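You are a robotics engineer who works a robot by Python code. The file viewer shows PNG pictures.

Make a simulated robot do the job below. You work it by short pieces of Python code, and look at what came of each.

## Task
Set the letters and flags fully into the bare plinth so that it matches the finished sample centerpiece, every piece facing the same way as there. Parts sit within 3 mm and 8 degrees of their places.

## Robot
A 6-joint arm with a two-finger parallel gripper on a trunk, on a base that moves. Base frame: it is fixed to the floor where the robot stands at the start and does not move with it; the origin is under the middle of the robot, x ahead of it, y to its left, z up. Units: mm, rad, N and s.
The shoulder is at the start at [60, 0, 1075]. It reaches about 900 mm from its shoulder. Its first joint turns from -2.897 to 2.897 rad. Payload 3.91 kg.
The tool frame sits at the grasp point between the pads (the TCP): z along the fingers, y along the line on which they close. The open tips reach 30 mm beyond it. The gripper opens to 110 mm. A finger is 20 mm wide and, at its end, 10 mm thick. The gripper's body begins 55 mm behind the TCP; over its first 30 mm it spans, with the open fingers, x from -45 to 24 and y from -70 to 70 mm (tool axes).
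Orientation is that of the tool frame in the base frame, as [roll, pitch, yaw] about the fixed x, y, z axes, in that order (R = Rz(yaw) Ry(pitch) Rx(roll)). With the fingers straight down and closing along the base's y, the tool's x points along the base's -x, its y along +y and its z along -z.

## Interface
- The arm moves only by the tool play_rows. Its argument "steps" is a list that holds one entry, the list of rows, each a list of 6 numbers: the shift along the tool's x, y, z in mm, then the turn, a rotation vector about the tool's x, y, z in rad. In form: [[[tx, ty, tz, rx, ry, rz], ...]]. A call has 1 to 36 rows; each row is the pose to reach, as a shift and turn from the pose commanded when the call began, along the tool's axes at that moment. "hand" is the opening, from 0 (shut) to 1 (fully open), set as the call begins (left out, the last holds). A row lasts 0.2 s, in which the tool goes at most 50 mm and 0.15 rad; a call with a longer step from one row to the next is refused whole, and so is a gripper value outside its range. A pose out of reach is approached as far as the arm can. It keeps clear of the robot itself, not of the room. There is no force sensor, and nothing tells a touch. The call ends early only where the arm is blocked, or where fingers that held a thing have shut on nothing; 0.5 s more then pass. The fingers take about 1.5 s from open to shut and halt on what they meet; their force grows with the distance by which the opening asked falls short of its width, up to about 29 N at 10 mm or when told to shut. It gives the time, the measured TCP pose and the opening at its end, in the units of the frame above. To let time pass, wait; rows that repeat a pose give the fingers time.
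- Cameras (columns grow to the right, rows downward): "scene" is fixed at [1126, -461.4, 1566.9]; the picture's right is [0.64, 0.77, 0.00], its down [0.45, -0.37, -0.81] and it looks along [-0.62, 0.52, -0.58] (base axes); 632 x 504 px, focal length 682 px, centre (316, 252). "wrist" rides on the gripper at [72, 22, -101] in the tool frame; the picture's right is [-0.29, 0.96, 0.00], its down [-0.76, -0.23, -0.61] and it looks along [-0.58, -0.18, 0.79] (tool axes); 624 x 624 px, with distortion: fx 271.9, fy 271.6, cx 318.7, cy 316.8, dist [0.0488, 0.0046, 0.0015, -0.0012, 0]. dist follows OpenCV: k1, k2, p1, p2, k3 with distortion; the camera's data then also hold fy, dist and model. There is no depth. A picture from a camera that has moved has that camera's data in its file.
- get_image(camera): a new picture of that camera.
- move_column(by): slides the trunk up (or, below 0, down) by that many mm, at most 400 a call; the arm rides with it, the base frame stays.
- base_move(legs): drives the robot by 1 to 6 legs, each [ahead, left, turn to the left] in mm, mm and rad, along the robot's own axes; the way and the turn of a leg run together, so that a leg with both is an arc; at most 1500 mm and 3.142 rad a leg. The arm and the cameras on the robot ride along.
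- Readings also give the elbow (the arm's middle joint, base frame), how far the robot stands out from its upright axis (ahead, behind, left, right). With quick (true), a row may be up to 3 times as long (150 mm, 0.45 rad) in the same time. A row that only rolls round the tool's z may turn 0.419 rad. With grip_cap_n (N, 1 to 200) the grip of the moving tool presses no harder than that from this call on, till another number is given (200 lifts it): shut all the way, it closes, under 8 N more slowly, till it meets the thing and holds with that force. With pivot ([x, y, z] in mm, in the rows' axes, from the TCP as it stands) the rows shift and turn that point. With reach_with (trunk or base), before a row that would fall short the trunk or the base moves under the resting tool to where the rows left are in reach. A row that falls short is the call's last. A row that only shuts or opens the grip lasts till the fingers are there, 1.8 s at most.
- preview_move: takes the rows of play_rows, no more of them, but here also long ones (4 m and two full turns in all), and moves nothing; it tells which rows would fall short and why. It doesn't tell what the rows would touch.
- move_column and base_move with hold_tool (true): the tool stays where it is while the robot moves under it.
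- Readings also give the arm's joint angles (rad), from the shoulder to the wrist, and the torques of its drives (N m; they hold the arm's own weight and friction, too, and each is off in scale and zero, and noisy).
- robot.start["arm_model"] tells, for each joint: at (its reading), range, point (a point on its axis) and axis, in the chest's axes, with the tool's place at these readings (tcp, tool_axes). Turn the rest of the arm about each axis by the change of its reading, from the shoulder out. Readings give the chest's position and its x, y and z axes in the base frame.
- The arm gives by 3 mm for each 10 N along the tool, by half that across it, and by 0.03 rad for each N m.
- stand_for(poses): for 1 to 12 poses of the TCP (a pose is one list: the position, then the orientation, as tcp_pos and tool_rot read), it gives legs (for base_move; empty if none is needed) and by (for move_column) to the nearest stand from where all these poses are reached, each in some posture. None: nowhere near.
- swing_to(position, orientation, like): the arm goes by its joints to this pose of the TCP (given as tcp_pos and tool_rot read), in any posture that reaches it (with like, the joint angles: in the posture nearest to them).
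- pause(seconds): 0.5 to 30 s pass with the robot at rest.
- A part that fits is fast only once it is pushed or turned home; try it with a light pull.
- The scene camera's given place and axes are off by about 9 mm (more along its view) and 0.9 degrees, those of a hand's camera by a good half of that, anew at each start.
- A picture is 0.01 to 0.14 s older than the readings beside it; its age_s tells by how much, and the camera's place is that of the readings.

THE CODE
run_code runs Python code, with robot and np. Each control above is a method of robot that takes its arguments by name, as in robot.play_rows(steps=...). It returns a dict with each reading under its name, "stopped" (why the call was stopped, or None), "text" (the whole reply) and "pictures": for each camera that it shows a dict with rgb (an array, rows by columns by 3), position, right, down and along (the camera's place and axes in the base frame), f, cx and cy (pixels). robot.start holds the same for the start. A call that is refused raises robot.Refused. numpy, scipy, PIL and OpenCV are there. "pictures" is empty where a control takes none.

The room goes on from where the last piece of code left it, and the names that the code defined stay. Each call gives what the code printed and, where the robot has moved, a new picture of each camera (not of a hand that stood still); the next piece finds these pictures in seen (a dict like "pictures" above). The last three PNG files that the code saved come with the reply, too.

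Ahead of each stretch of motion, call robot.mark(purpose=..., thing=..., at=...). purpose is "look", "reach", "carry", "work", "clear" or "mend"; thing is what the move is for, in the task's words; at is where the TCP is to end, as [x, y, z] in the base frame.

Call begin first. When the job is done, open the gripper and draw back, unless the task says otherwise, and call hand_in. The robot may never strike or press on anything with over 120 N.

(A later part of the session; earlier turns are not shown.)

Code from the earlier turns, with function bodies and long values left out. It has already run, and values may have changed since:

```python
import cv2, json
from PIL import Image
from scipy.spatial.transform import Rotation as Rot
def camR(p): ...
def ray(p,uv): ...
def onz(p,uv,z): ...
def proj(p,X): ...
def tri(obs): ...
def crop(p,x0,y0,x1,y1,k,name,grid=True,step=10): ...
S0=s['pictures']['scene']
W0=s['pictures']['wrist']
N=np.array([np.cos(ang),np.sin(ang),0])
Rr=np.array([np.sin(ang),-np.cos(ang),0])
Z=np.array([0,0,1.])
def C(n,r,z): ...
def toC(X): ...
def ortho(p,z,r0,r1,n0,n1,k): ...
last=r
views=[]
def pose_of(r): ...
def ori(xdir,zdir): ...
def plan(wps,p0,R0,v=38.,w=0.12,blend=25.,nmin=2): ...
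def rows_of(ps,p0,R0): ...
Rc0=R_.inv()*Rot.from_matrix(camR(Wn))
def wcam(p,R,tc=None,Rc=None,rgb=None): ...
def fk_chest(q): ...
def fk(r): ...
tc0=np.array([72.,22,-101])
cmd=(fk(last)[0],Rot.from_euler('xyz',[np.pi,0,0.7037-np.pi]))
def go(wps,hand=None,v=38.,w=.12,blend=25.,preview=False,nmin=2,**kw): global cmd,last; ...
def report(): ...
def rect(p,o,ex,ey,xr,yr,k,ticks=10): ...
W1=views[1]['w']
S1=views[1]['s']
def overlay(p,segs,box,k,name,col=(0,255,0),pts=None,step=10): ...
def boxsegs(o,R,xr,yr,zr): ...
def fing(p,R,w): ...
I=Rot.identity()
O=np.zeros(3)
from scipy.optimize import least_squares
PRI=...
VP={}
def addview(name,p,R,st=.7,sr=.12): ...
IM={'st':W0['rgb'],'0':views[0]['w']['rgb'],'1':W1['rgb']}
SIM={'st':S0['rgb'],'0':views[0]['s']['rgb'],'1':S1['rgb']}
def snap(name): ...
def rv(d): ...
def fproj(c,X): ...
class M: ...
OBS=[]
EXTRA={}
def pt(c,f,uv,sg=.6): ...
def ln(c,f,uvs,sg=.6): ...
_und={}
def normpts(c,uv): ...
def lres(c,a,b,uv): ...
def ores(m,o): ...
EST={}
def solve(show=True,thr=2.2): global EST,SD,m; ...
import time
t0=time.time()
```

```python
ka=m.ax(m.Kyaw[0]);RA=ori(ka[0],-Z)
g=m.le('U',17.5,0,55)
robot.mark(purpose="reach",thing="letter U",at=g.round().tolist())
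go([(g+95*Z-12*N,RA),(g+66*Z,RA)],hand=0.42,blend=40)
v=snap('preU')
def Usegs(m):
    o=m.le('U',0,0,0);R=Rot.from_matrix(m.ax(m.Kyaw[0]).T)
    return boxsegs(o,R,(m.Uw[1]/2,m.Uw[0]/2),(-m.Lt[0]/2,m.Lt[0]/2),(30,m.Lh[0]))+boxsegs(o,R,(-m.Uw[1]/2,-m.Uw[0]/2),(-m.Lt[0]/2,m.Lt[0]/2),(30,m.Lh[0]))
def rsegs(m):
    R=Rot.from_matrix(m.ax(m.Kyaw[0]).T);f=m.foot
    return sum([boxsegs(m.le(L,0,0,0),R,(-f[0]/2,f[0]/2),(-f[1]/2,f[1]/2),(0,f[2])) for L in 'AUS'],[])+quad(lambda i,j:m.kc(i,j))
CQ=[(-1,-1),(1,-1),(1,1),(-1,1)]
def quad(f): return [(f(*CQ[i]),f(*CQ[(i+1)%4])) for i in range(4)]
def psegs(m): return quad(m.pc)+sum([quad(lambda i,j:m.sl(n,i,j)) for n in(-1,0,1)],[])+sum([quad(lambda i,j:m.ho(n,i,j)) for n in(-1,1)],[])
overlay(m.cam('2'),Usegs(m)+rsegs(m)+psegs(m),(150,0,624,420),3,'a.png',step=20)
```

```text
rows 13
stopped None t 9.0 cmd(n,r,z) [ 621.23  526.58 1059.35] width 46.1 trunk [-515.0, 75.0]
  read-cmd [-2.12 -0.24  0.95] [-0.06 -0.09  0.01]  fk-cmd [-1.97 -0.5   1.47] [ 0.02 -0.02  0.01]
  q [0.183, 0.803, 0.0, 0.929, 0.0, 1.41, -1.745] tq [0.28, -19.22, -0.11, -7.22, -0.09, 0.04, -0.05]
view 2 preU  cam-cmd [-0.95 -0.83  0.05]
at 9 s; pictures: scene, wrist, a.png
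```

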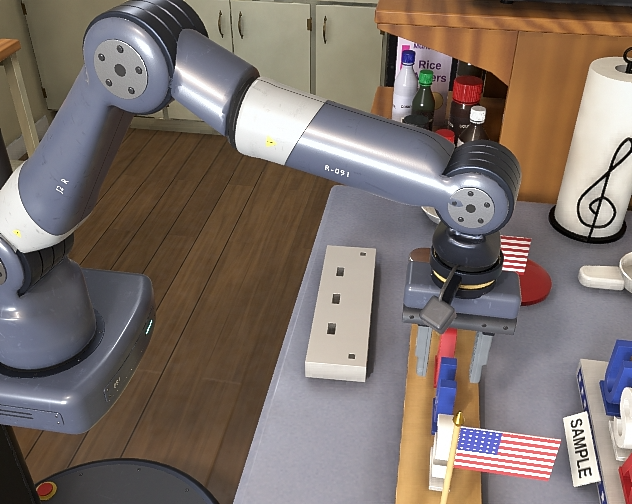

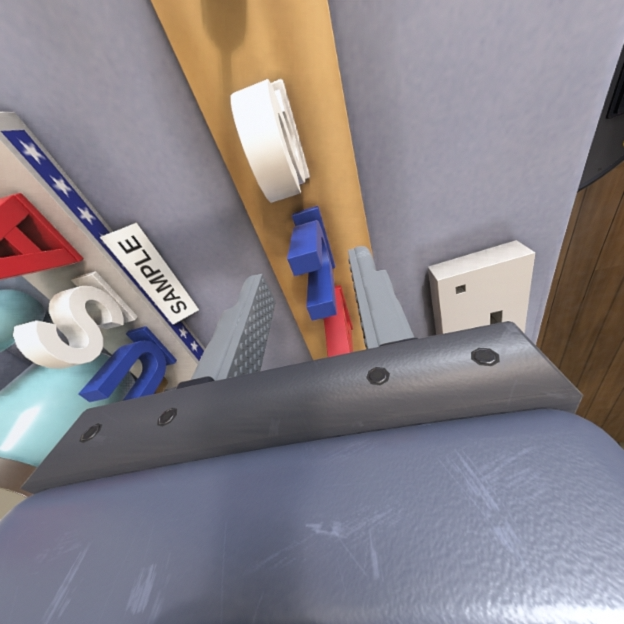

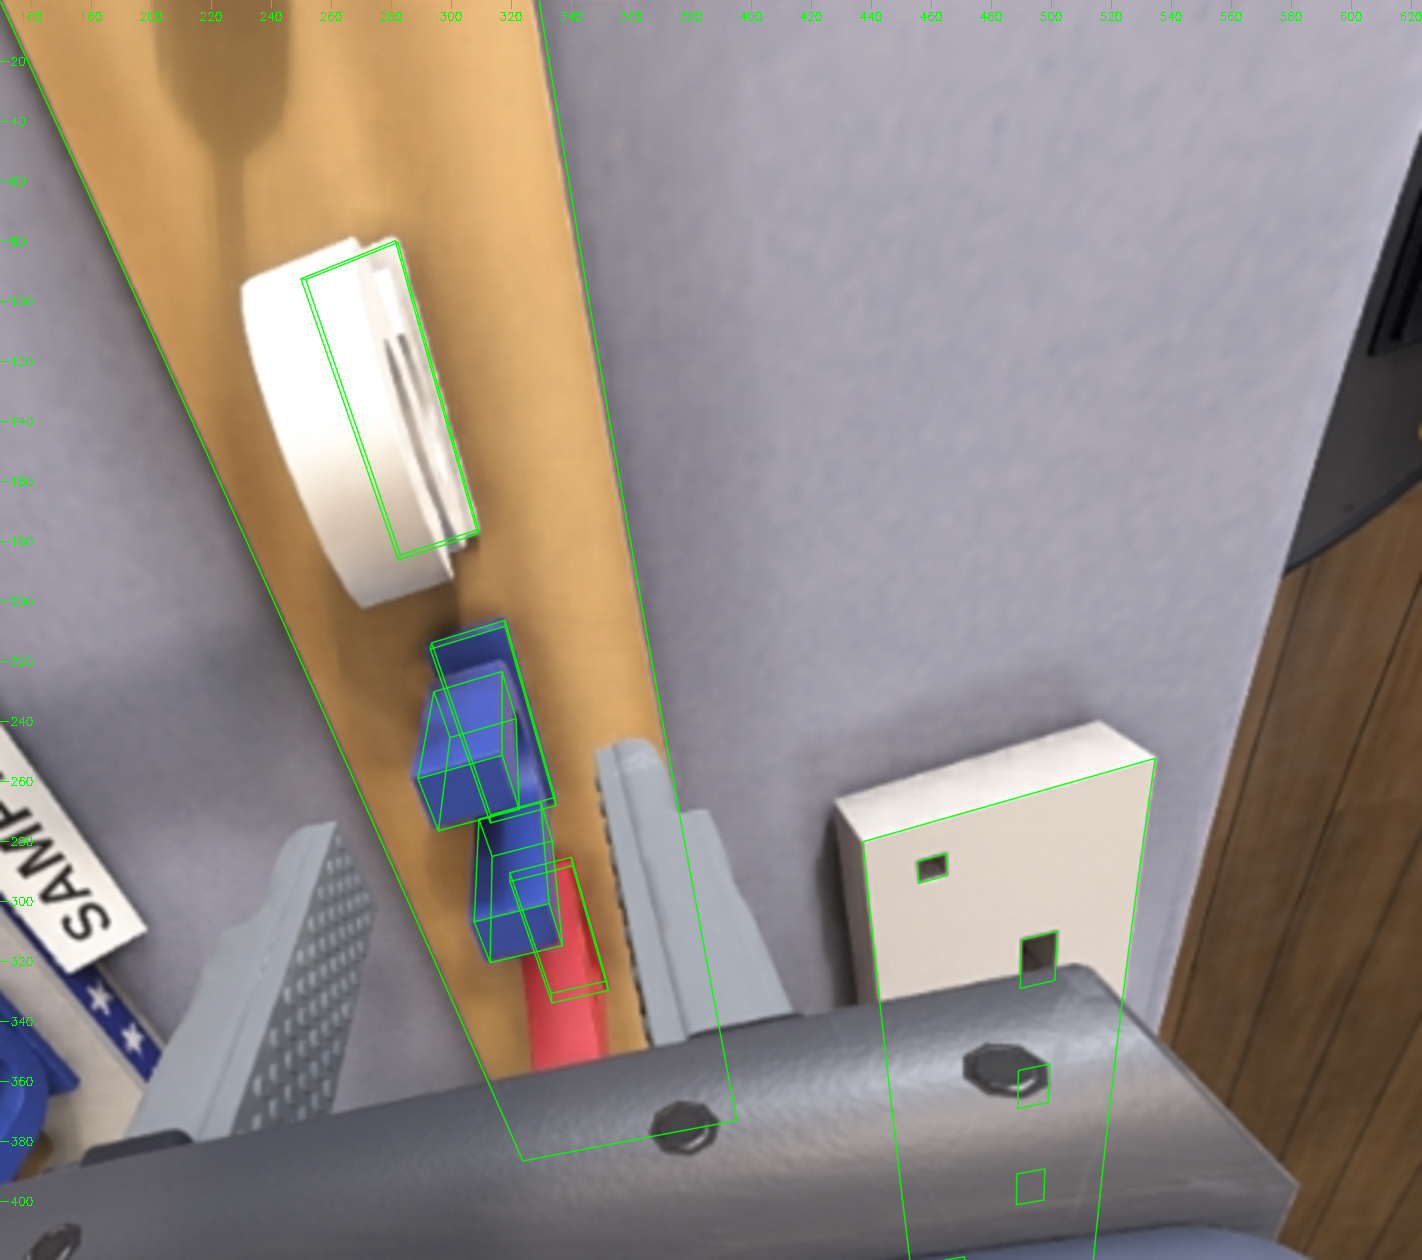

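```python
from scipy.ndimage import map_coordinates,gaussian_filter
def body_hidden(uv):
    return uv[:,1]>np.interp(uv[:,0],[0,95,512,582,624],[505,402,317,390,440])-2
def edgepts(c,a,b,t0=.15,t1=.85,half=2.5,minstr=5,sp=2.5,nmax=14,wrist=True):
    im=gaussian_filter(c['rgb'].astype(float),(.5,.5,0)) if '_f' not in c else c['_f'];c['_f']=im
    ts=np.linspace(t0,t1,200);X=a+ts[:,None]*(b-a);uv=fproj(c,X);H,Wd=im.shape[:2]
    ok=(uv[:,0]>4)&(uv[:,0]<Wd-5)&(uv[:,1]>4)&(uv[:,1]<H-5)&((X-c['position'])@c['along']>20)
    if 'dist' in c: ok&=~body_hidden(uv)
    if 'mask' in c:
        ii=np.clip(np.nan_to_num(uv).round(),0,[Wd-1,H-1]).astype(int);ok&=~c['mask'][ii[:,1],ii[:,0]]
    idx=np.where(ok)[0]
    if len(idx)<3: return np.zeros((0,2))
    L=np.linalg.norm(uv[idx[0]]-uv[idx[-1]]);n=int(np.clip(L/sp,2,nmax));out=[]
    for i in idx[np.linspace(0,len(idx)-1,n).round().astype(int)]:
        t=uv[min(i+1,199)]-uv[max(i-1,0)];t/=np.linalg.norm(t);nn=np.array([-t[1],t[0]])
        ss=np.arange(-half-.5,half+.51,.125);prof=0
        for o in(-.7,0,.7):
            q=uv[i]+o*t+ss[:,None]*nn;x0,y0=np.maximum(q.min(0).astype(int)-5,0);sub=im[y0:y0+24,x0:x0+24]
            prof=prof+np.stack([map_coordinates(sub[...,k],[q[:,1]-y0,q[:,0]-x0],order=3,mode='nearest') for k in range(3)],1)/3
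        g=np.linalg.norm(prof[8:]-prof[:-8],axis=1)/np.sqrt(3);j=g.argmax()
        if 0<j<len(g)-1 and g[j]>minstr: out.append(uv[i]+ss[j+4]*nn)
    out=np.array(out).reshape(-1,2)
    if len(out)>=4:
        e=lres(c,a,b,out);out=out[np.abs(e-np.median(e))<1.0]
    return out
def addedge(cn,f,c=None,sg=.35,verbose=False,**kw):
    c=c or m.cam(cn);a,b=f(m);e=edgepts(c,a,b,**kw)
    if len(e): ln(cn,f,e,sg*np.sqrt(max(len(e)/2,1)))
    if verbose: print(len(e),lres(c,a,b,e) if len(e) else '')
    return list(e)
def addquad(cn,f,sides=range(4),**kw):
    return sum([addedge(cn,lambda m,i=i:(f(m,*CQ[i]),f(m,*CQ[(i+1)%4])),**kw) for i in sides],[])
def addplinth(cn,slots=(),holes=(),sides=range(4),**kw):
    P=addquad(cn,lambda m,i,j:m.pc(i,j),sides,**kw)
    for n in slots: P+=addquad(cn,lambda m,i,j,n=n:m.sl(n,i,j),t0=.3,t1=.7,half=2,**kw)
    for n in holes: P+=addquad(cn,lambda m,i,j,n=n:m.ho(n,i,j),t0=.3,t1=.7,half=2,**kw)
    return P
OBS[51]=('l','1',OBS[51][2],OBS[51][3][:1],1.)
addview('2',*fk(views[2]['r']),.5,.08)
P=addplinth('2',(1,),(1,))+addquad('2',lambda m,i,j:m.kc(i,j),(0,2),t0=.3,t1=.95)
for i in(1,-1): P+=addquad('2',lambda m,a,b,i=i:m.le('U',i*m.Uw[0 if a*i>0 else 1]/2,b*m.Lt[0]/2,m.Lh[0]),(1,2,3),t0=.25,t1=.75,half=2)
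P+=addedge('2',lambda m:(m.ft('U',1,-1,0),m.ft('U',1,1,0)))+addedge('2',lambda m:(m.ft('U',1,-1,0),m.ft('U',-1,-1,0)))+addedge('2',lambda m:(m.ft('S',1,-1,0),m.ft('S',-1,-1,0)))+addedge('2',lambda m:(m.pc(1,-1,1),m.pc(1,1,1)))
addplinth('1',(1,),(1,),(1,2));addplinth('S',(-1,0,1),(-1,1),c=m.sc('0'))
solve()
overlay(m.cam('2'),Usegs(m)+rsegs(m)+psegs(m),(270,190,550,350),5,'a.png',pts=P)
crop(m.sc('2'),400,310,510,400,9,'b.png')
```

```text
cost 36.9 n 431
wt [-3.38  3.15  0.4 ] +- [0.3  0.3  0.59]
wr [-0.21  0.09 -0.52] +- [0.1  0.12 0.13]
st [-2.8   4.64  3.79] +- [2.23 1.76 1.95]
sr [ 0.38  0.01 -0.55] +- [0.12 0.13 0.15]
P [478.18 307.99 938.36] +- [0.68 0.81 0.91]
Pyaw [2.76] +- [0.15]
Pdim [267.17  79.34  27.89] +- [0.87 0.31 0.39]
slot [ 65.68 -11.84  22.6   10.82] +- [0.31 0.14 0.22 0.12]
hole [116.45  19.94   8.58] +- [0.4  0.16 0.12]
K [621.81 509.4  938.6 ] +- [0.61 0.7  1.03]
Kyaw [-0.27] +- [0.16]
Kdim [377.03  89.18  28.11] +- [1.84 0.46 0.6 ]
Kp [ 74.66 153.9 ] +- [0.65 1.81]
foot [52.66 21.44  5.27] +- [0.52 0.57 1.11]
Lt [17.76] +- [0.48]
Lh [76.6] +- [0.56]
Uw [47.48 24.37] +- [0.31 0.27]
dU [-0.24  0.23] +- [0.47 0.26]
dA [0.11 0.36] +- [0.65 0.5 ]
dS [ 0.16 -0.04] +- [0.65 0.33]
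Fh [184.12] +- [1.]
dF0 [-1.16 -0.39] +- [1.83 1.1 ]
dF1 [ 0.02 -0.39] +- [1.73 0.88]
fin [ 9.82 29.89] +- [0.15 0.39]
vtst [ 1.   -0.22  0.15] +- [1.18 1.08 1.08]
vrst [-0.   -0.09 -0.06] +- [0.13 0.14 0.14]
vt0 [ 0.04  0.45 -0.08] +- [0.61 0.65 0.6 ]
vr0 [0.04 0.02 0.04] +- [0.09 0.11 0.1 ]
vt1 [-0.29 -0.34 -0.26] +- [0.56 0.51 0.54]
vr1 [ 0.    0.17 -0.02] +- [0.1  0.13 0.09]
vt2 [-0.03 -0.03  0.13] +- [0.47 0.44 0.43]
vr2 [ 0.03 -0.01  0.01] +- [0.08 0.07 0.07]
at 9 s; pictures: a.png, b.png
```

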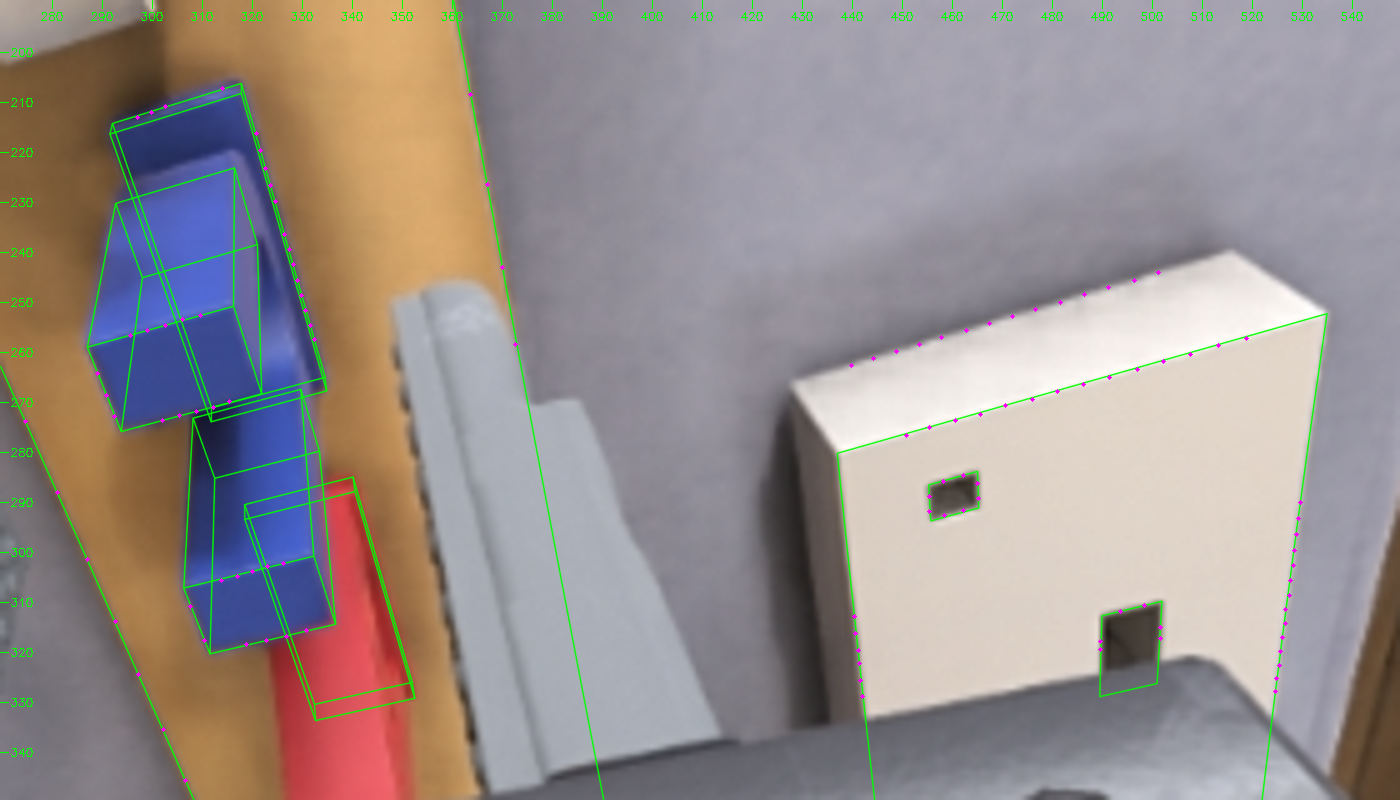

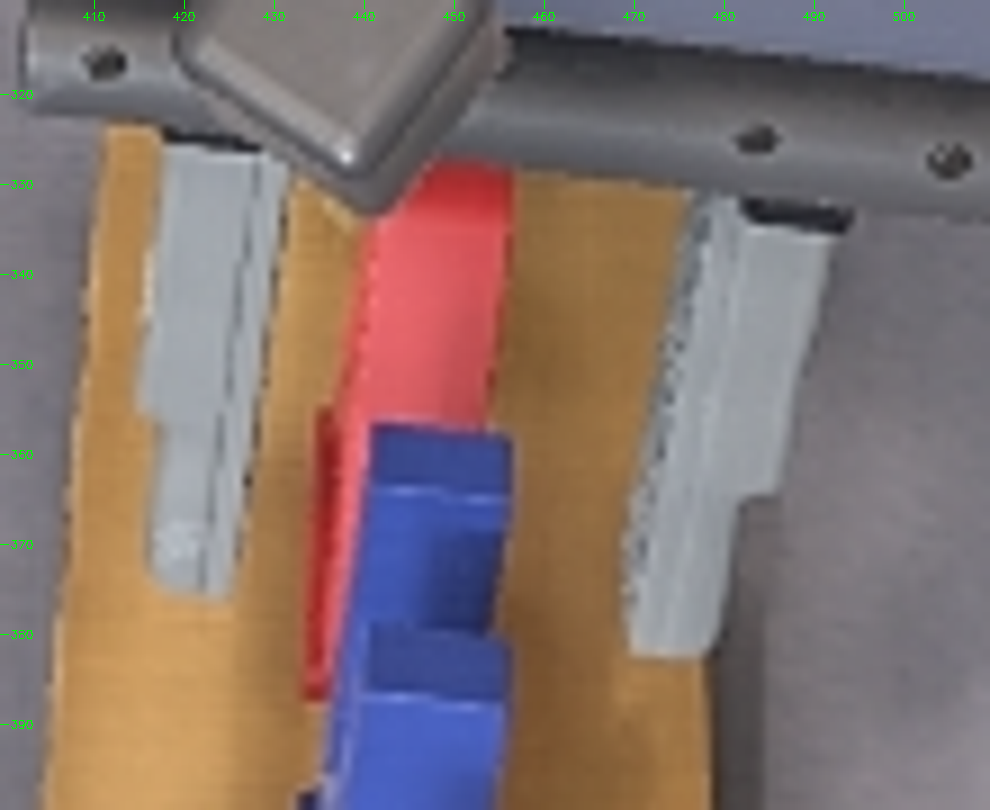

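```python
def comp(p,R):
    pf,Rf=fk(last);return p-(pf-cmd[0]),(Rf*cmd[1].inv()).inv()*R
ka=m.ax(m.Kyaw[0]);RA=ori(ka[0],-Z)
g=m.le('U',17.5,0,55)
robot.mark(purpose="reach",thing="letter U",at=g.round().tolist())
go([comp(g,RA)],v=25)
def grip(h,**kw):
    global last
    last=robot.play_rows(steps=[[[0,0,0,0,0,0]]],hand=h,**kw);report()
grip(0)
v=snap('gripU')
overlay(m.cam('3'),Usegs(m)+rsegs(m)+psegs(m),(200,150,624,420),3,'a.png',step=20)
```

```text
rows 5
stopped None t 10.3 cmd(n,r,z) [623.93 527.15 992.13] width 46.1 trunk [-515.0, 75.0]
  read-cmd [-2.03 -0.56  0.87] [-0.04 -0.22 -0.11]  fk-cmd [-2.26 -0.65  0.41] [ 0.07 -0.21 -0.11]
  q [0.183, 0.878, 0.0, 1.009, 0.0, 1.258, -1.745] tq [-0.1, -20.52, 0.12, -7.12, -0.08, -0.07, -0.02]
stopped None t 11.3 cmd(n,r,z) [623.93 527.15 992.13] width 17.6 trunk [-515.0, 75.0]
  read-cmd [-0.86  0.69  0.37] [-0.09 -0.28 -0.11]  fk-cmd [-1.81 -0.17  1.65] [-0.04 -0.23 -0.07]
  q [0.183, 0.878, 0.0, 1.005, -0.002, 1.262, -1.745] tq [0.05, -19.51, -0.13, -7.24, -0.09, -0.02, -0.07]
view 3 gripU  cam-cmd [-1.79  0.26  0.46]
at 11 s; pictures: scene, wrist, a.png
```

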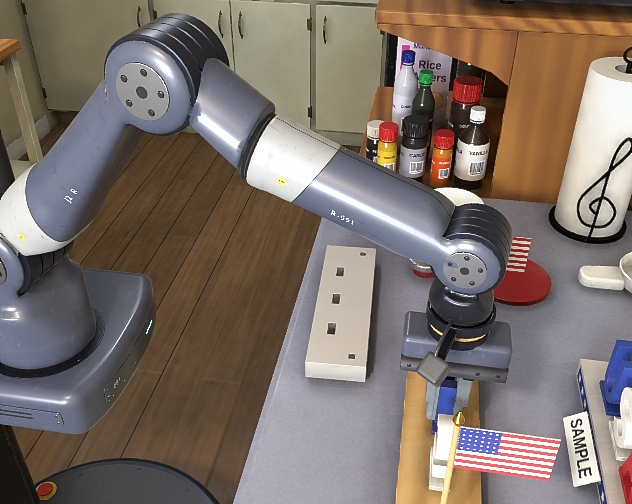

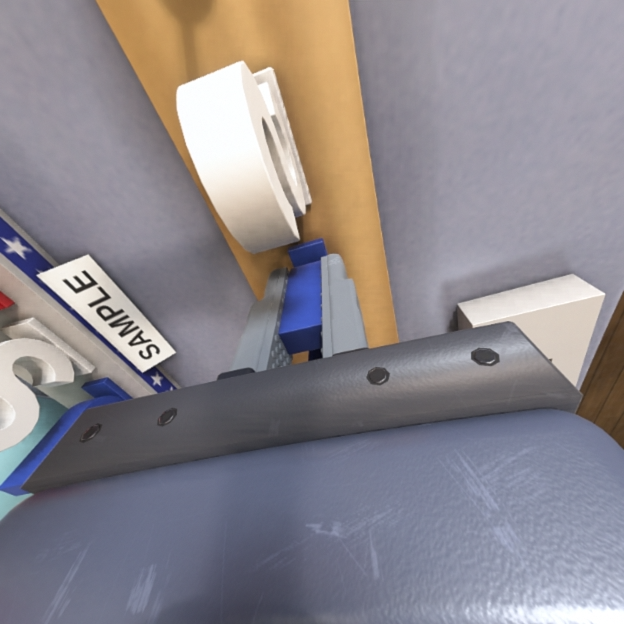

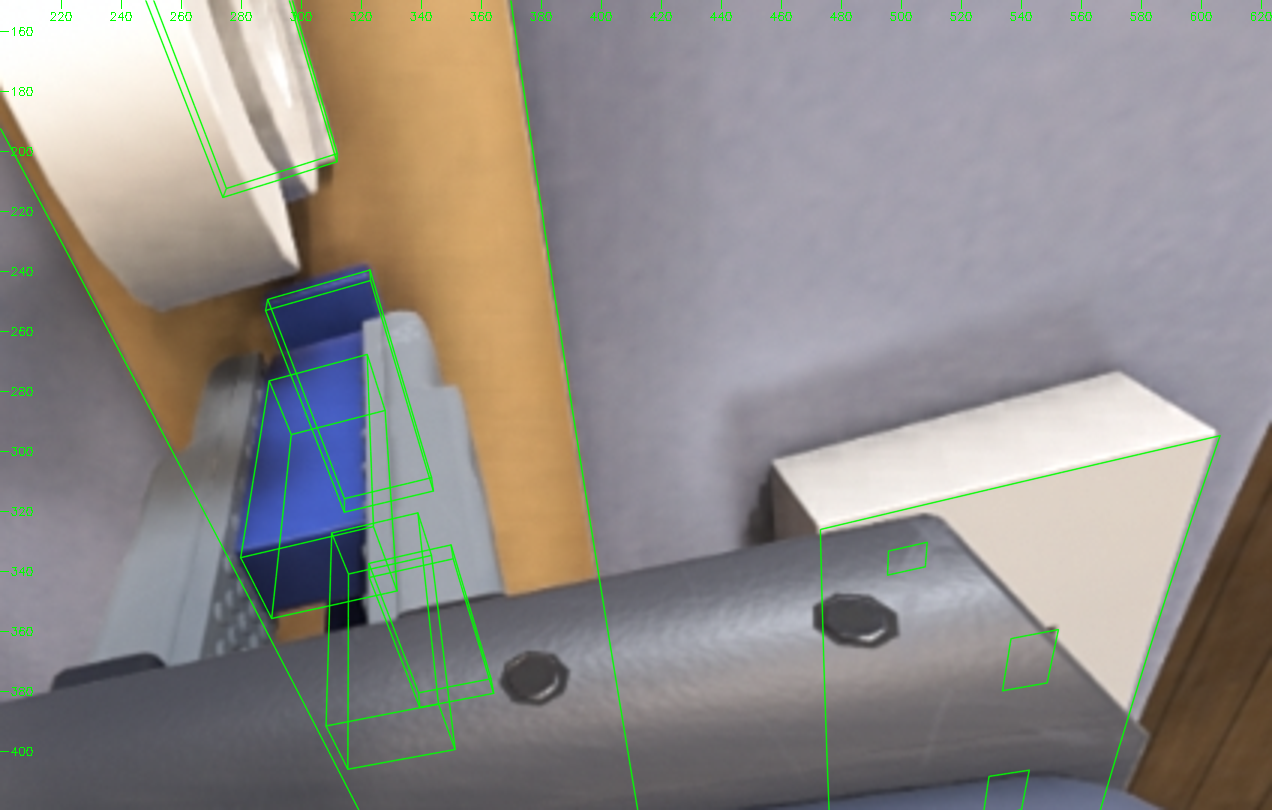

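```python
pa=m.ax(m.Pyaw[0]);RP=ori(pa[0],-Z)
tgt=m.sl(-1)+17.5*pa[0]+55*Z
robot.mark(purpose="carry",thing="letter U",at=tgt.round().tolist())
p0,R0=cmd
def go2(parts,hand=None,**kw):
    global last,cmd
    p0,R0=cmd;ps=[];a=cmd
    for wps,o in parts: ps+=plan(wps,*a,**o);a=wps[-1]
    if hand is not None: kw['hand']=hand
    rows=rows_of(ps,p0,R0);last=robot.play_rows(steps=[rows],**kw);cmd=(np.array(a[0],float),a[1]);print('rows',len(rows));report()
go([(p0+58*Z,R0),(C(545,510,1052),RP),(C(505,390,1050),RP),(tgt+22*pa[1]+12*pa[0]+42*Z,RP)],v=30,blend=25)
v=snap('hoverU')
overlay(m.cam('4'),psegs(m),(200,0,500,400),3,'a.png',step=20)
crop(m.sc('4'),310,170,410,290,10,'b.png')
crop(m.sc('4'),410,370,480,450,12,'c.png')
```

```text
rows 15
stopped stopped in row 9: the held thing left the tool; the commanded pose is now the measured one t 13.5 cmd(n,r,z) [ 486.58  271.36 1035.36] width 0.0 trunk [-515.0, 75.0]
  read-cmd [ 26.37 147.59  15.74] [-0.06 -0.09  0.11]  fk-cmd [ 26.29 147.94  16.5 ] [-0.09  0.1   0.33]
  q [-0.009, 0.506, 0.0, 1.44, -0.002, 1.194, -1.613] tq [0.61, -13.86, -0.35, -7.28, 0.03, 0.08, -0.07]
view 4 hoverU  cam-cmd [ 25.87 148.23  15.54]
at 14 s; pictures: scene, wrist, a.png, b.png, c.png
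```

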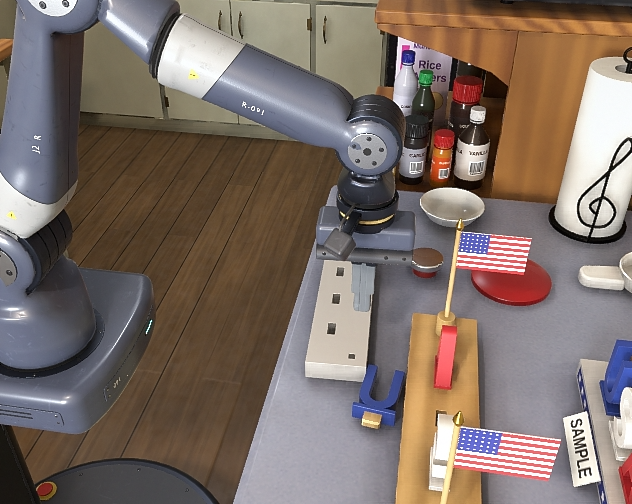

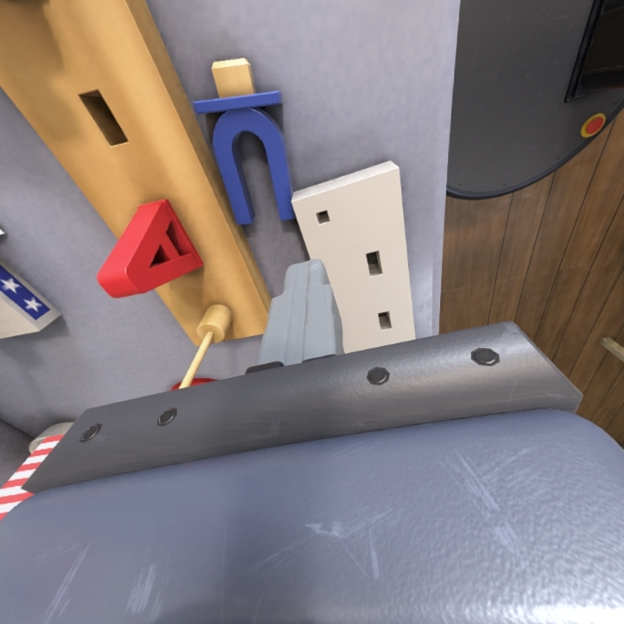

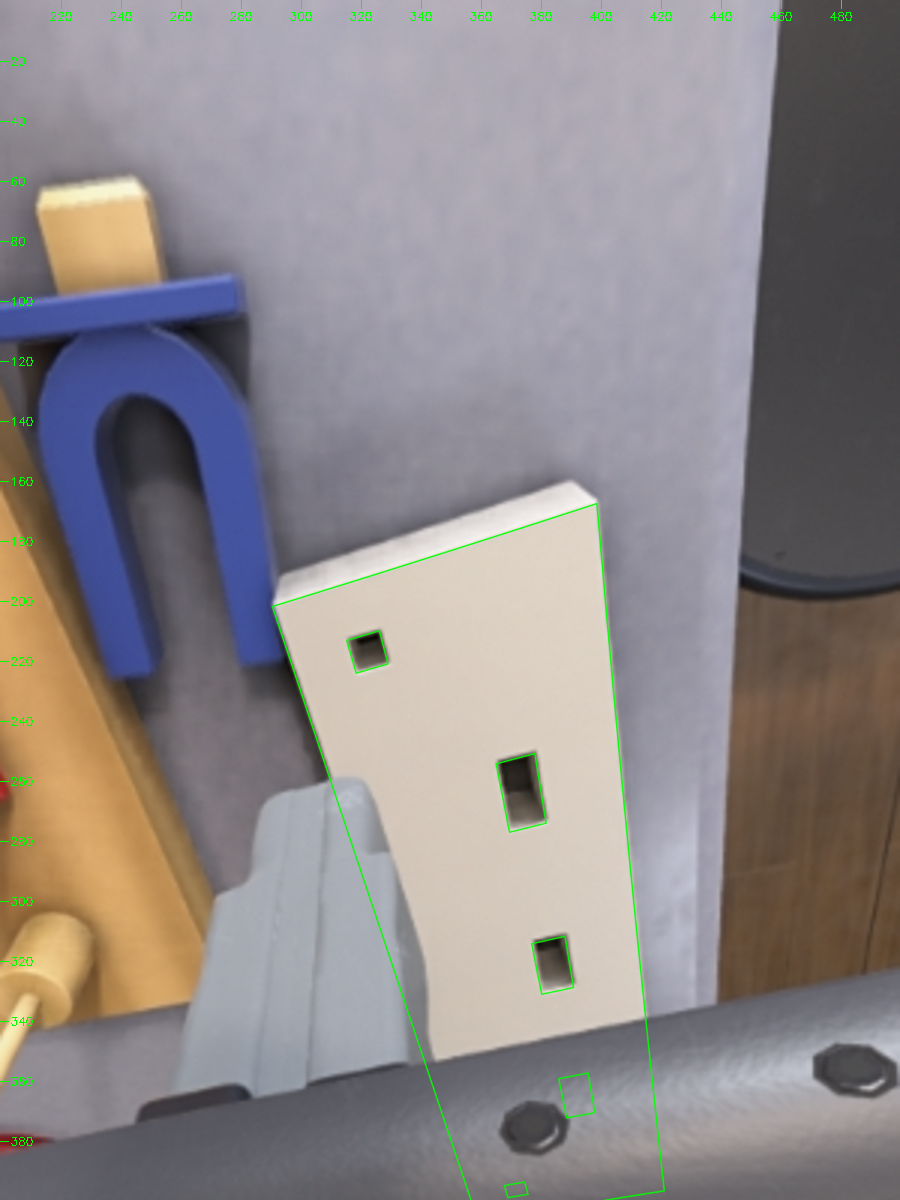

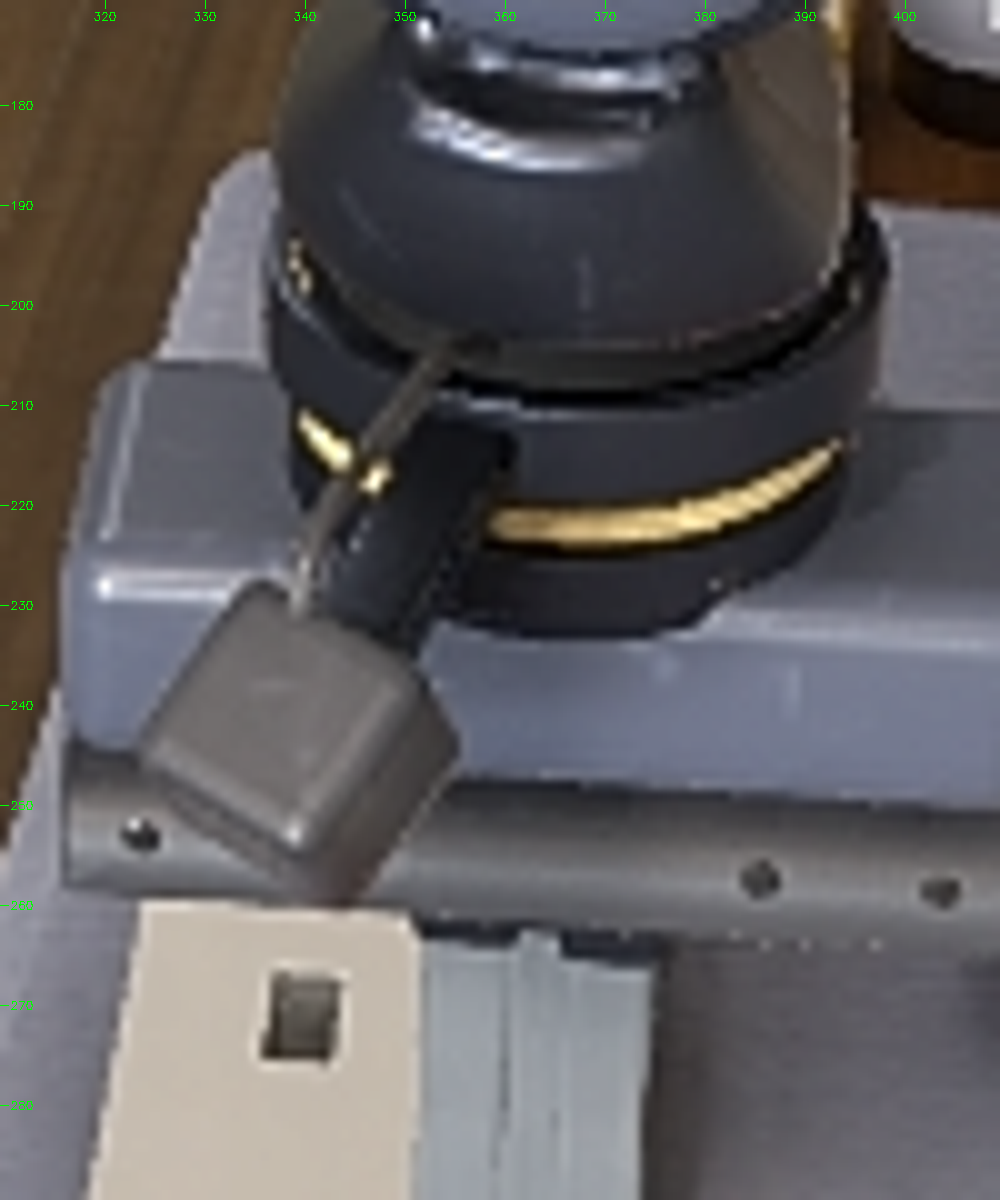

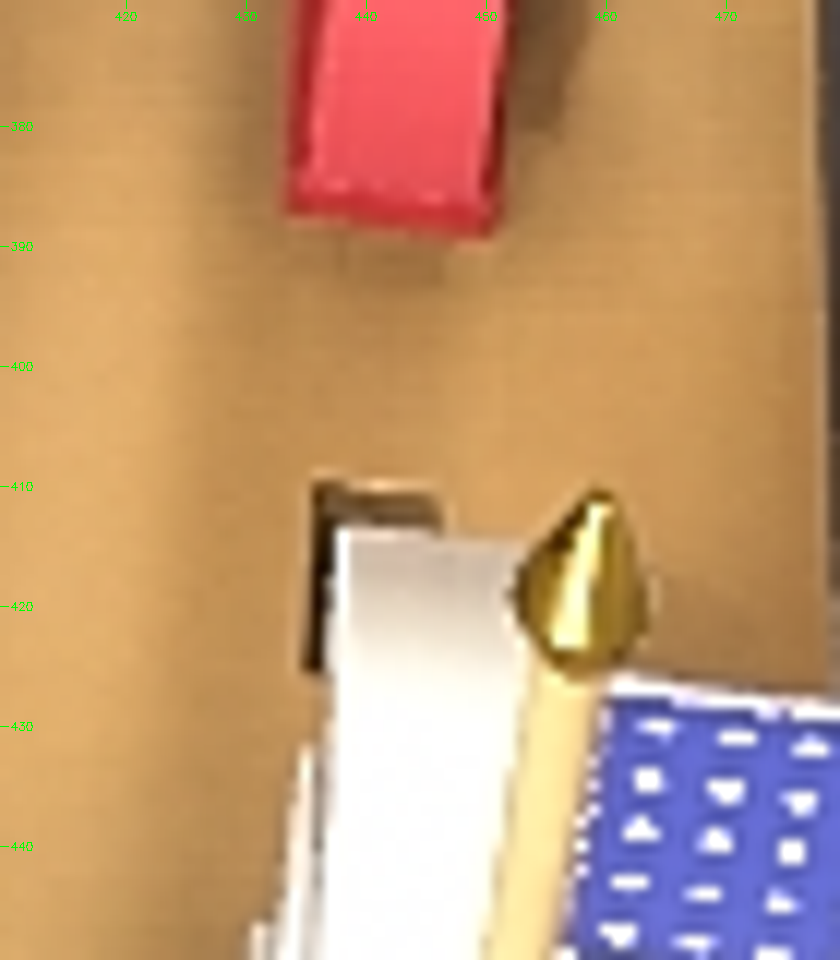

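```python
cmd_old=cmd
pf,Rf=fk(last);print(toC(pf),toC(pose_of(last)[0]))
c4=m.cam('4')
overlay(c4,rsegs(m)+psegs(m),(50,30,330,350),4,'a.png')
overlay(m.sc('4'),rsegs(m)+psegs(m),(340,300,500,504),6,'b.png')
Image.fromarray(rect(c4,C(0,0,930),Rr,N,(410,560),(500,650),8)).save('c.png')
d=np.abs(SIM['4'].astype(int)-SIM['0'].astype(int)).max(2)
for cn in '04':
    c=m.sc(cn)
    for a,b in quad(m.kc)+[(m.ft('S',1,-1,0),m.ft('S',-1,-1,0))]:
        e=edgepts(c,a,b,t0=.05,t1=.95);print(cn,len(e),lres(c,a,b,e).mean() if len(e) else None)
```

```text
[ 512.87  419.3  1051.87] [ 512.95  418.94 1051.1 ]
0 14 0.2678571428571446
0 0 None
0 11 0.23863636363636687
0 11 -0.04545454545457743
0 14 -0.14285714285713816
4 14 0.25892857142857084
4 0 None
4 11 0.25000000000000244
4 11 -0.0454545454545813
4 14 -0.12499999999999455
at 14 s; pictures: a.png, b.png, c.png
```

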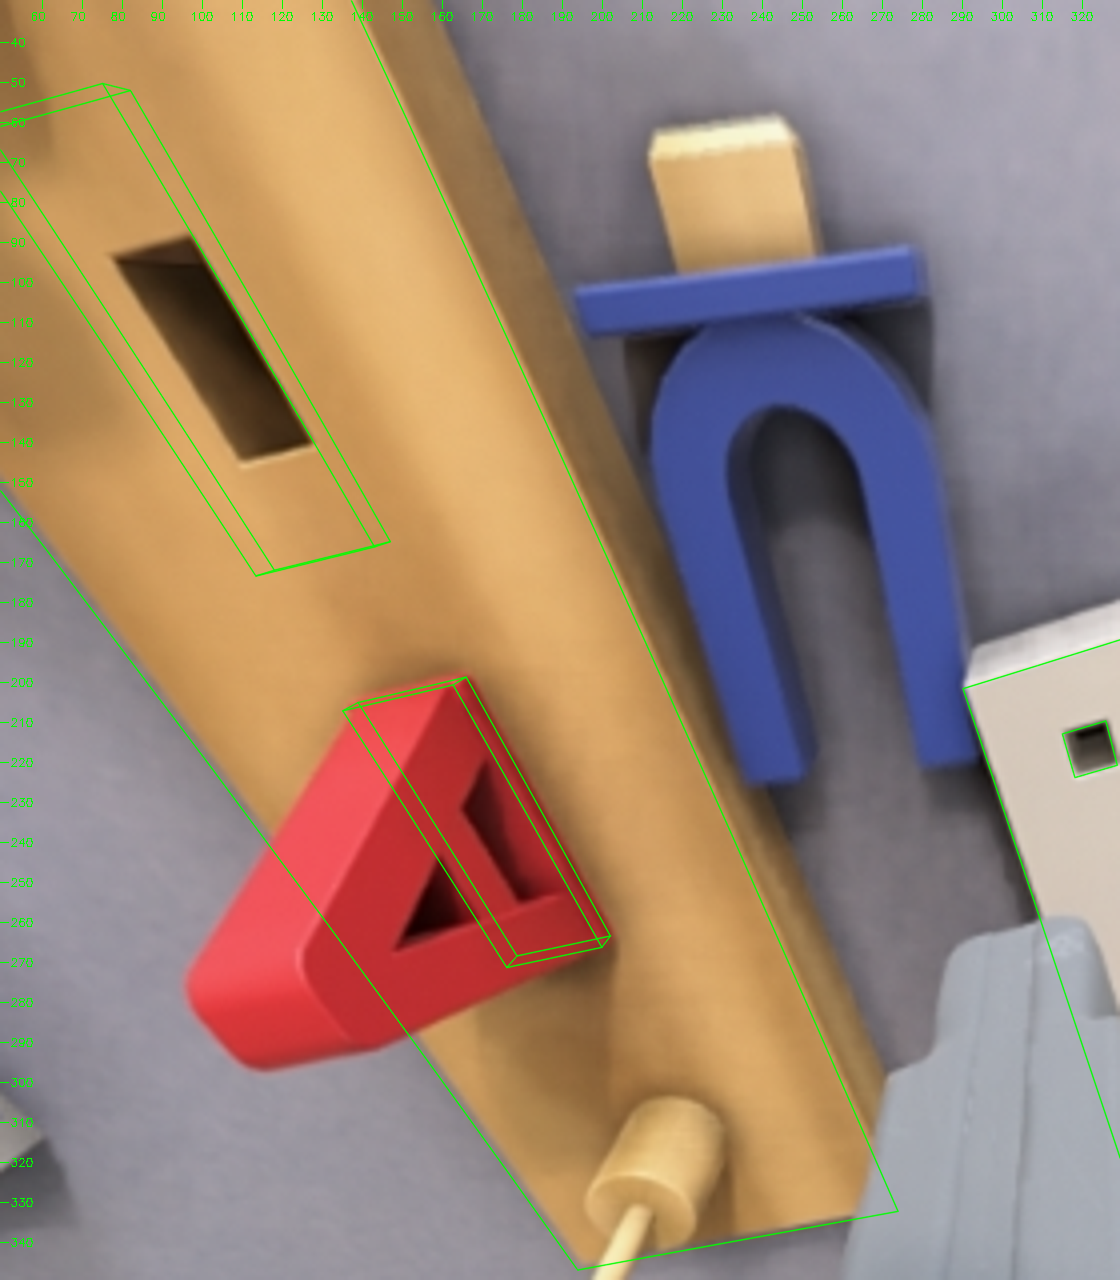

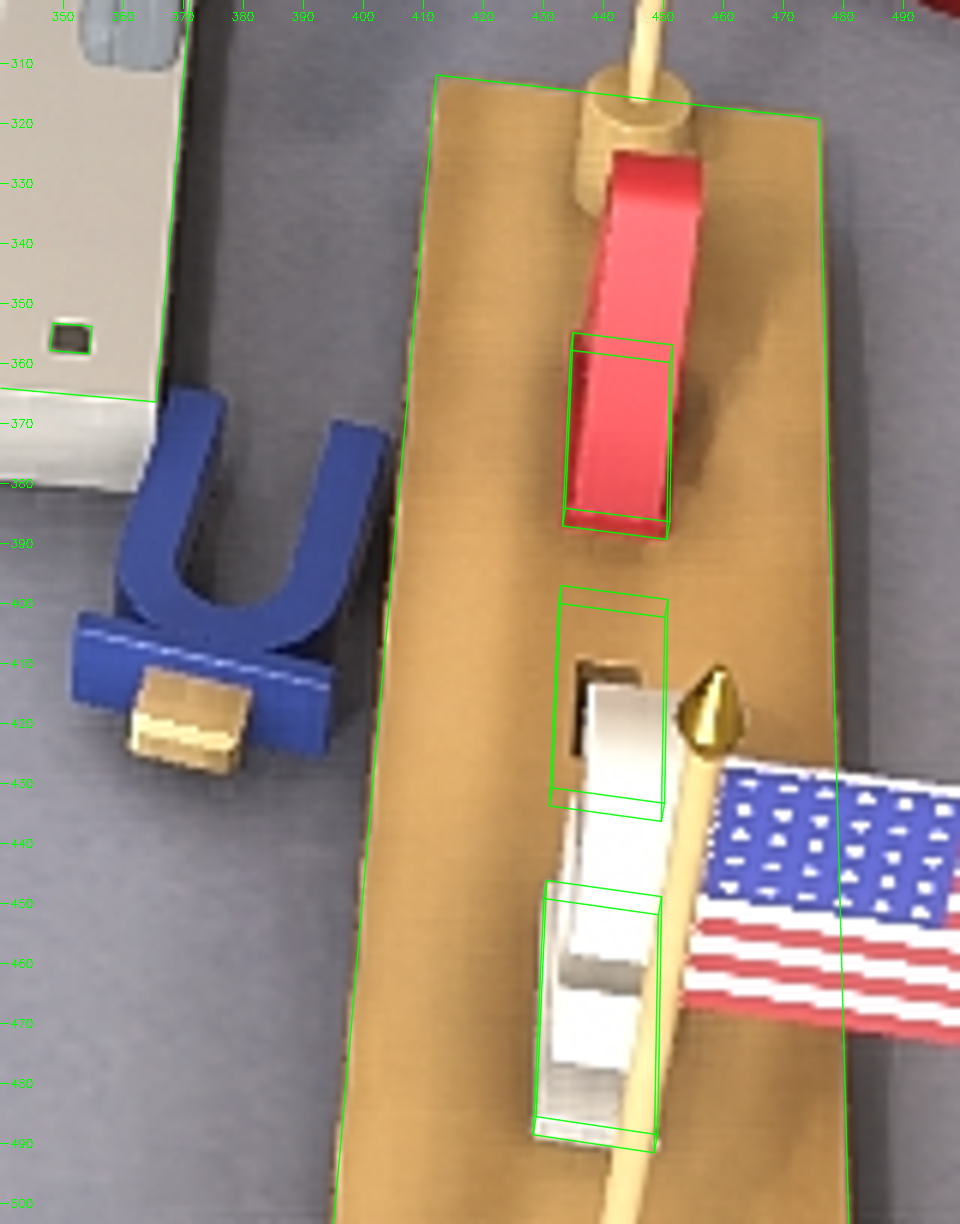

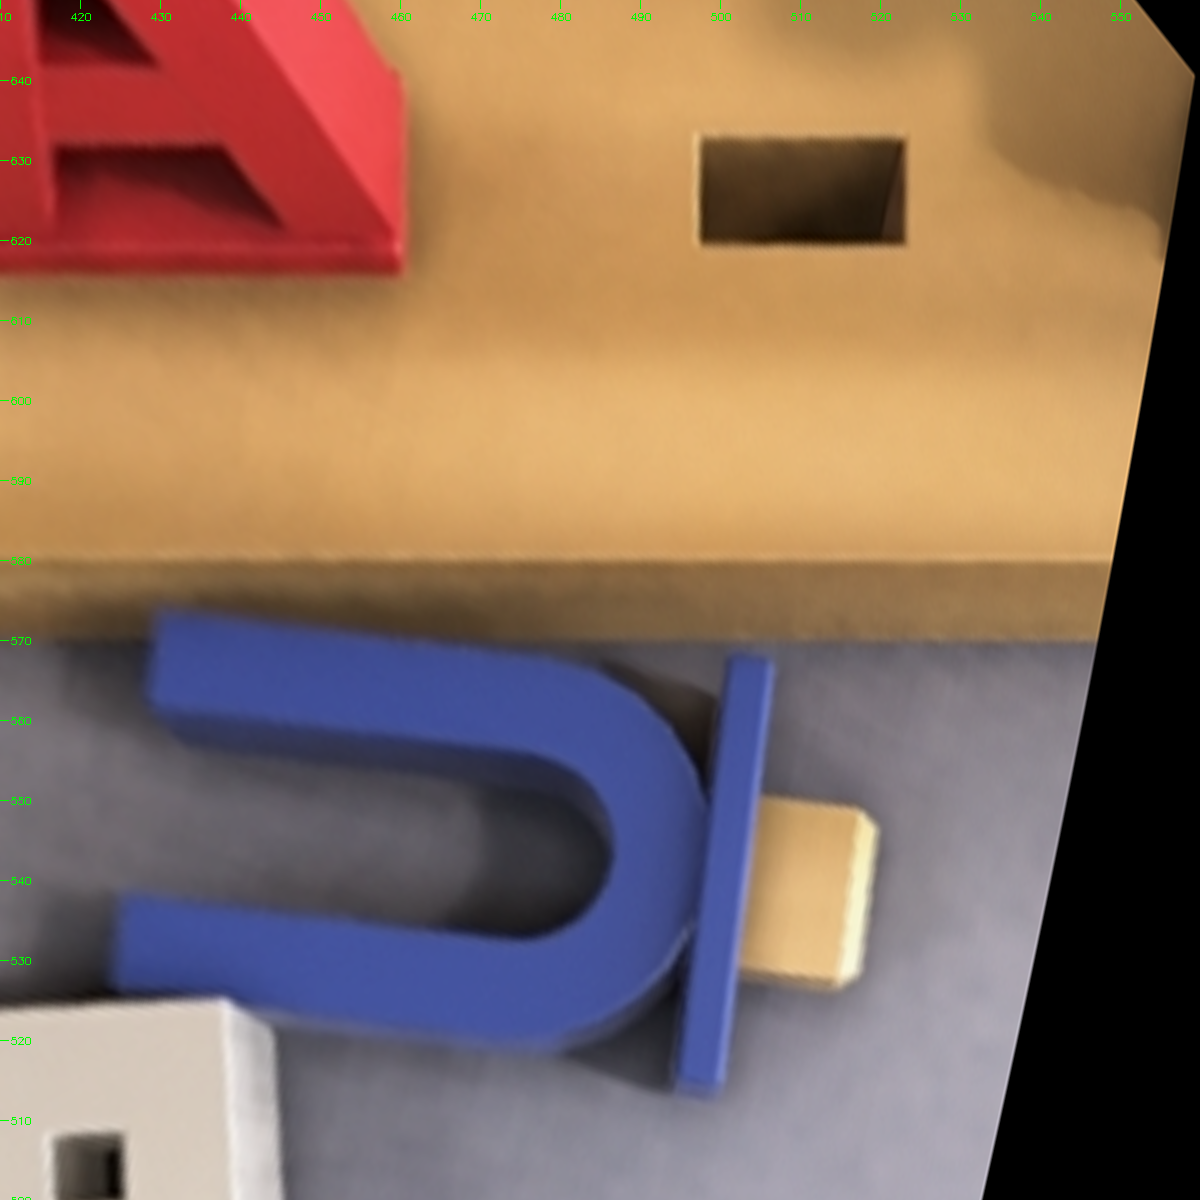

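```python
cmd=fk(last)
addview('4',*fk(views[4]['r']),.5,.08);addview('3',*fk(views[3]['r']),.5,.08)
c4=m.cam('4');mask=np.zeros((624,624),np.uint8);cv2.fillPoly(mask,[np.array([(280,255),(328,252),(350,360),(250,375)])],1);c4['mask']=mask>0
addplinth('4',(0,1),(1,),(0,1));addquad('4',lambda m,i,j:m.kc(i,j),(2,),t0=.45,t1=.9);addedge('4',lambda m:(m.kc(-1,-1,1),m.kc(1,-1,1)),t0=.53,t1=.8)
addplinth('3',(),(),(0,1));addquad('3',lambda m,i,j:m.kc(i,j),(0,),t0=.3,t1=.95);addedge('3',lambda m:(m.pc(1,-1,1),m.pc(1,1,1)));addedge('3',lambda m:(m.kc(-1,1),m.kc(1,1)),t0=.8,t1=.99)
PRI['kslot']=([25,13],2);PRI['Ul']=([541,503.5,921.2],3);PRI['Ulr']=([7,-1.5],3);PRI['tab']=([22,10,18,2],2)
EST.update({k:np.array(PRI[k][0],float) for k in('kslot','Ul','Ulr','tab')});m=M(EST)
def ULax(m):
    y,t=np.radians(m.Ulr);u=(-Rr*np.cos(y)+N*np.sin(y))*np.cos(t)+Z*np.sin(t);a=N*np.cos(y)+Rr*np.sin(y)
    return np.array([a,np.cross(u,a),u])
def UL(m,a,b,c): return C(*m.Ul)+np.array([a,b,c])@ULax(m)
P=addquad('4',lambda m,i,j:m.rk(i*m.kslot[0]/2,j*m.kslot[1]/2),t0=.3,t1=.7)
for c,i,w,uv in [('4',1,0,(236.2,225.3)),('4',1,1,(249.7,224.3)),('4',-1,1,(280.3,221.3)),('S',-1,0,(368.3,363.7)),('S',-1,1,(377.3,365.3)),('S',1,1,(395,369.3)),('S',1,0,(404.3,371.3))]:
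    pt(c,lambda m,i=i,w=w:UL(m,i*m.Uw[w]/2,-m.Lt[0]/2,m.Lh[0]),uv)
for c,i,j,k,uv in [('4',1,-1,0,(192.7,100.8)),('4',-1,-1,0,(277.3,90.3)),('4',-1,1,0,(281,92)),('S',-1,-1,0,(351.7,404.3)),('S',-1,1,0,(351.4,416.3)),('S',1,1,0,(393.7,425.5)),('S',1,-1,1,(395.2,410.5)),('S',-1,-1,1,(352.5,401.3))]:
    pt(c,lambda m,i=i,j=j,k=k:UL(m,i*m.foot[0]/2,j*m.foot[1]/2,k*m.foot[2]),uv,.8)
for c,i,uv in [('4',1,(211.7,69.2)),('4',-1,(249.2,64.2)),('S',-1,(361.2,418.3)),('S',1,(379.7,422))]:
    pt(c,lambda m,i=i:UL(m,i*m.tab[0]/2,-m.tab[1]/2,-m.tab[2]+m.tab[3]),uv,.8)
for c,i,uv in [('4',1,(213.3,62.2)),('4',-1,(244.7,58))]:
    pt(c,lambda m,i=i:UL(m,i*(m.tab[0]/2-m.tab[3]),-m.tab[1]/2+m.tab[3],-m.tab[2]),uv,.8)
for c,i,uv in [('S',-1,(363.7,410.3)),('S',1,(381.3,413.8))]:
    pt(c,lambda m,i=i:UL(m,i*m.tab[0]/2,-m.tab[1]/2,0),uv,.8)
EXTRA['lie']=lambda m:np.array([UL(m,0,m.foot[1]/2,m.foot[2])[2],UL(m,0,m.Lt[0]/2,m.Lh[0])[2]])/.3-(m.P[2]-m.Pdim[2])/.3
solve()
def lettersegs(o,R,L='U'):
    f=m.foot;t=m.tab;s_=boxsegs(o,R,(-f[0]/2,f[0]/2),(-f[1]/2,f[1]/2),(0,f[2]))+boxsegs(o,R,(-t[0]/2,t[0]/2),(-t[1]/2,t[1]/2),(0,-t[2]+t[3]))
    if L=='U':
        for i in(1,-1): s_+=boxsegs(o,R,(i*m.Uw[1]/2,i*m.Uw[0]/2),(-m.Lt[0]/2,m.Lt[0]/2),(29,m.Lh[0]))
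    return s_
sg=lettersegs(C(*m.Ul),Rot.from_matrix(ULax(m).T))
overlay(m.cam('4'),sg+psegs(m),(180,40,340,250),5,'a.png');overlay(m.sc('4'),sg+psegs(m),(335,345,420,440),10,'b.png')
```

```text
cost 55.7 n 651
wt [-3.33  3.19  0.28] +- [0.26 0.27 0.55]
wr [-0.17  0.08 -0.54] +- [0.09 0.09 0.11]
st [-2.11  5.5   4.96] +- [1.98 1.58 1.75]
sr [ 0.28 -0.02 -0.49] +- [0.1  0.11 0.13]
P [477.92 308.21 937.76] +- [0.51 0.62 0.7 ]
Pyaw [2.82] +- [0.13]
Pdim [266.78  79.37  27.93] +- [0.72 0.26 0.25]
slot [ 65.56 -11.89  22.47  10.84] +- [0.24 0.12 0.18 0.11]
hole [116.26  19.94   8.56] +- [0.33 0.14 0.1 ]
K [622.03 509.67 937.35] +- [0.44 0.44 0.77]
Kyaw [-0.21] +- [0.13]
Kdim [378.15  89.38  27.5 ] +- [1.58 0.34 0.36]
Kp [ 74.8  153.79] +- [0.64 1.78]
foot [52.81 21.09  5.48] +- [0.36 0.44 0.78]
Lt [18.08] +- [0.4]
Lh [77.49] +- [0.35]
Uw [47.65 24.49] +- [0.28 0.24]
dU [-0.54  0.07] +- [0.31 0.22]
dA [-0.16  0.32] +- [0.61 0.48]
dS [-0.1  -0.16] +- [0.61 0.28]
Fh [185.19] +- [0.86]
dF0 [-1.24 -0.44] +- [1.84 1.08]
dF1 [-0.06 -0.42] +- [1.73 0.84]
fin [ 9.83 29.82] +- [0.15 0.39]
vtst [ 1.02 -0.46 -0.07] +- [1.15 1.07 1.06]
vrst [-0.04 -0.08 -0.07] +- [0.13 0.14 0.14]
vt0 [-0.04  0.36 -0.19] +- [0.59 0.61 0.59]
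vr0 [-0.    0.03  0.04] +- [0.09 0.11 0.1 ]
vt1 [-0.46 -0.32 -0.71] +- [0.52 0.46 0.48]
vr1 [-0.04  0.18 -0.  ] +- [0.1  0.12 0.08]
vt2 [ 0.12 -0.11  0.02] +- [0.36 0.35 0.35]
vr2 [-0.01 -0.03  0.04] +- [0.07 0.07 0.06]
vt4 [0.11 0.03 0.2 ] +- [0.36 0.34 0.36]
vr4 [ 0.04  0.02 -0.06] +- [0.08 0.07 0.06]
vt3 [-0.15  0.13  0.23] +- [0.39 0.35 0.37]
vr3 [0.01 0.03 0.01] +- [0.08 0.07 0.07]
kslot [24.96 12.89] +- [0.19 0.26]
Ul [540.65 503.63 920.49] +- [0.39 0.42 0.78]
Ulr [ 7.39 -1.07] +- [0.23 0.34]
tab [23.24 10.22 15.94  2.52] +- [0.52 1.24 0.32 0.29]
  big 11 p S [382.3 301.8] [-2.86 -0.97]
at 14 s; pictures: a.png, b.png
```

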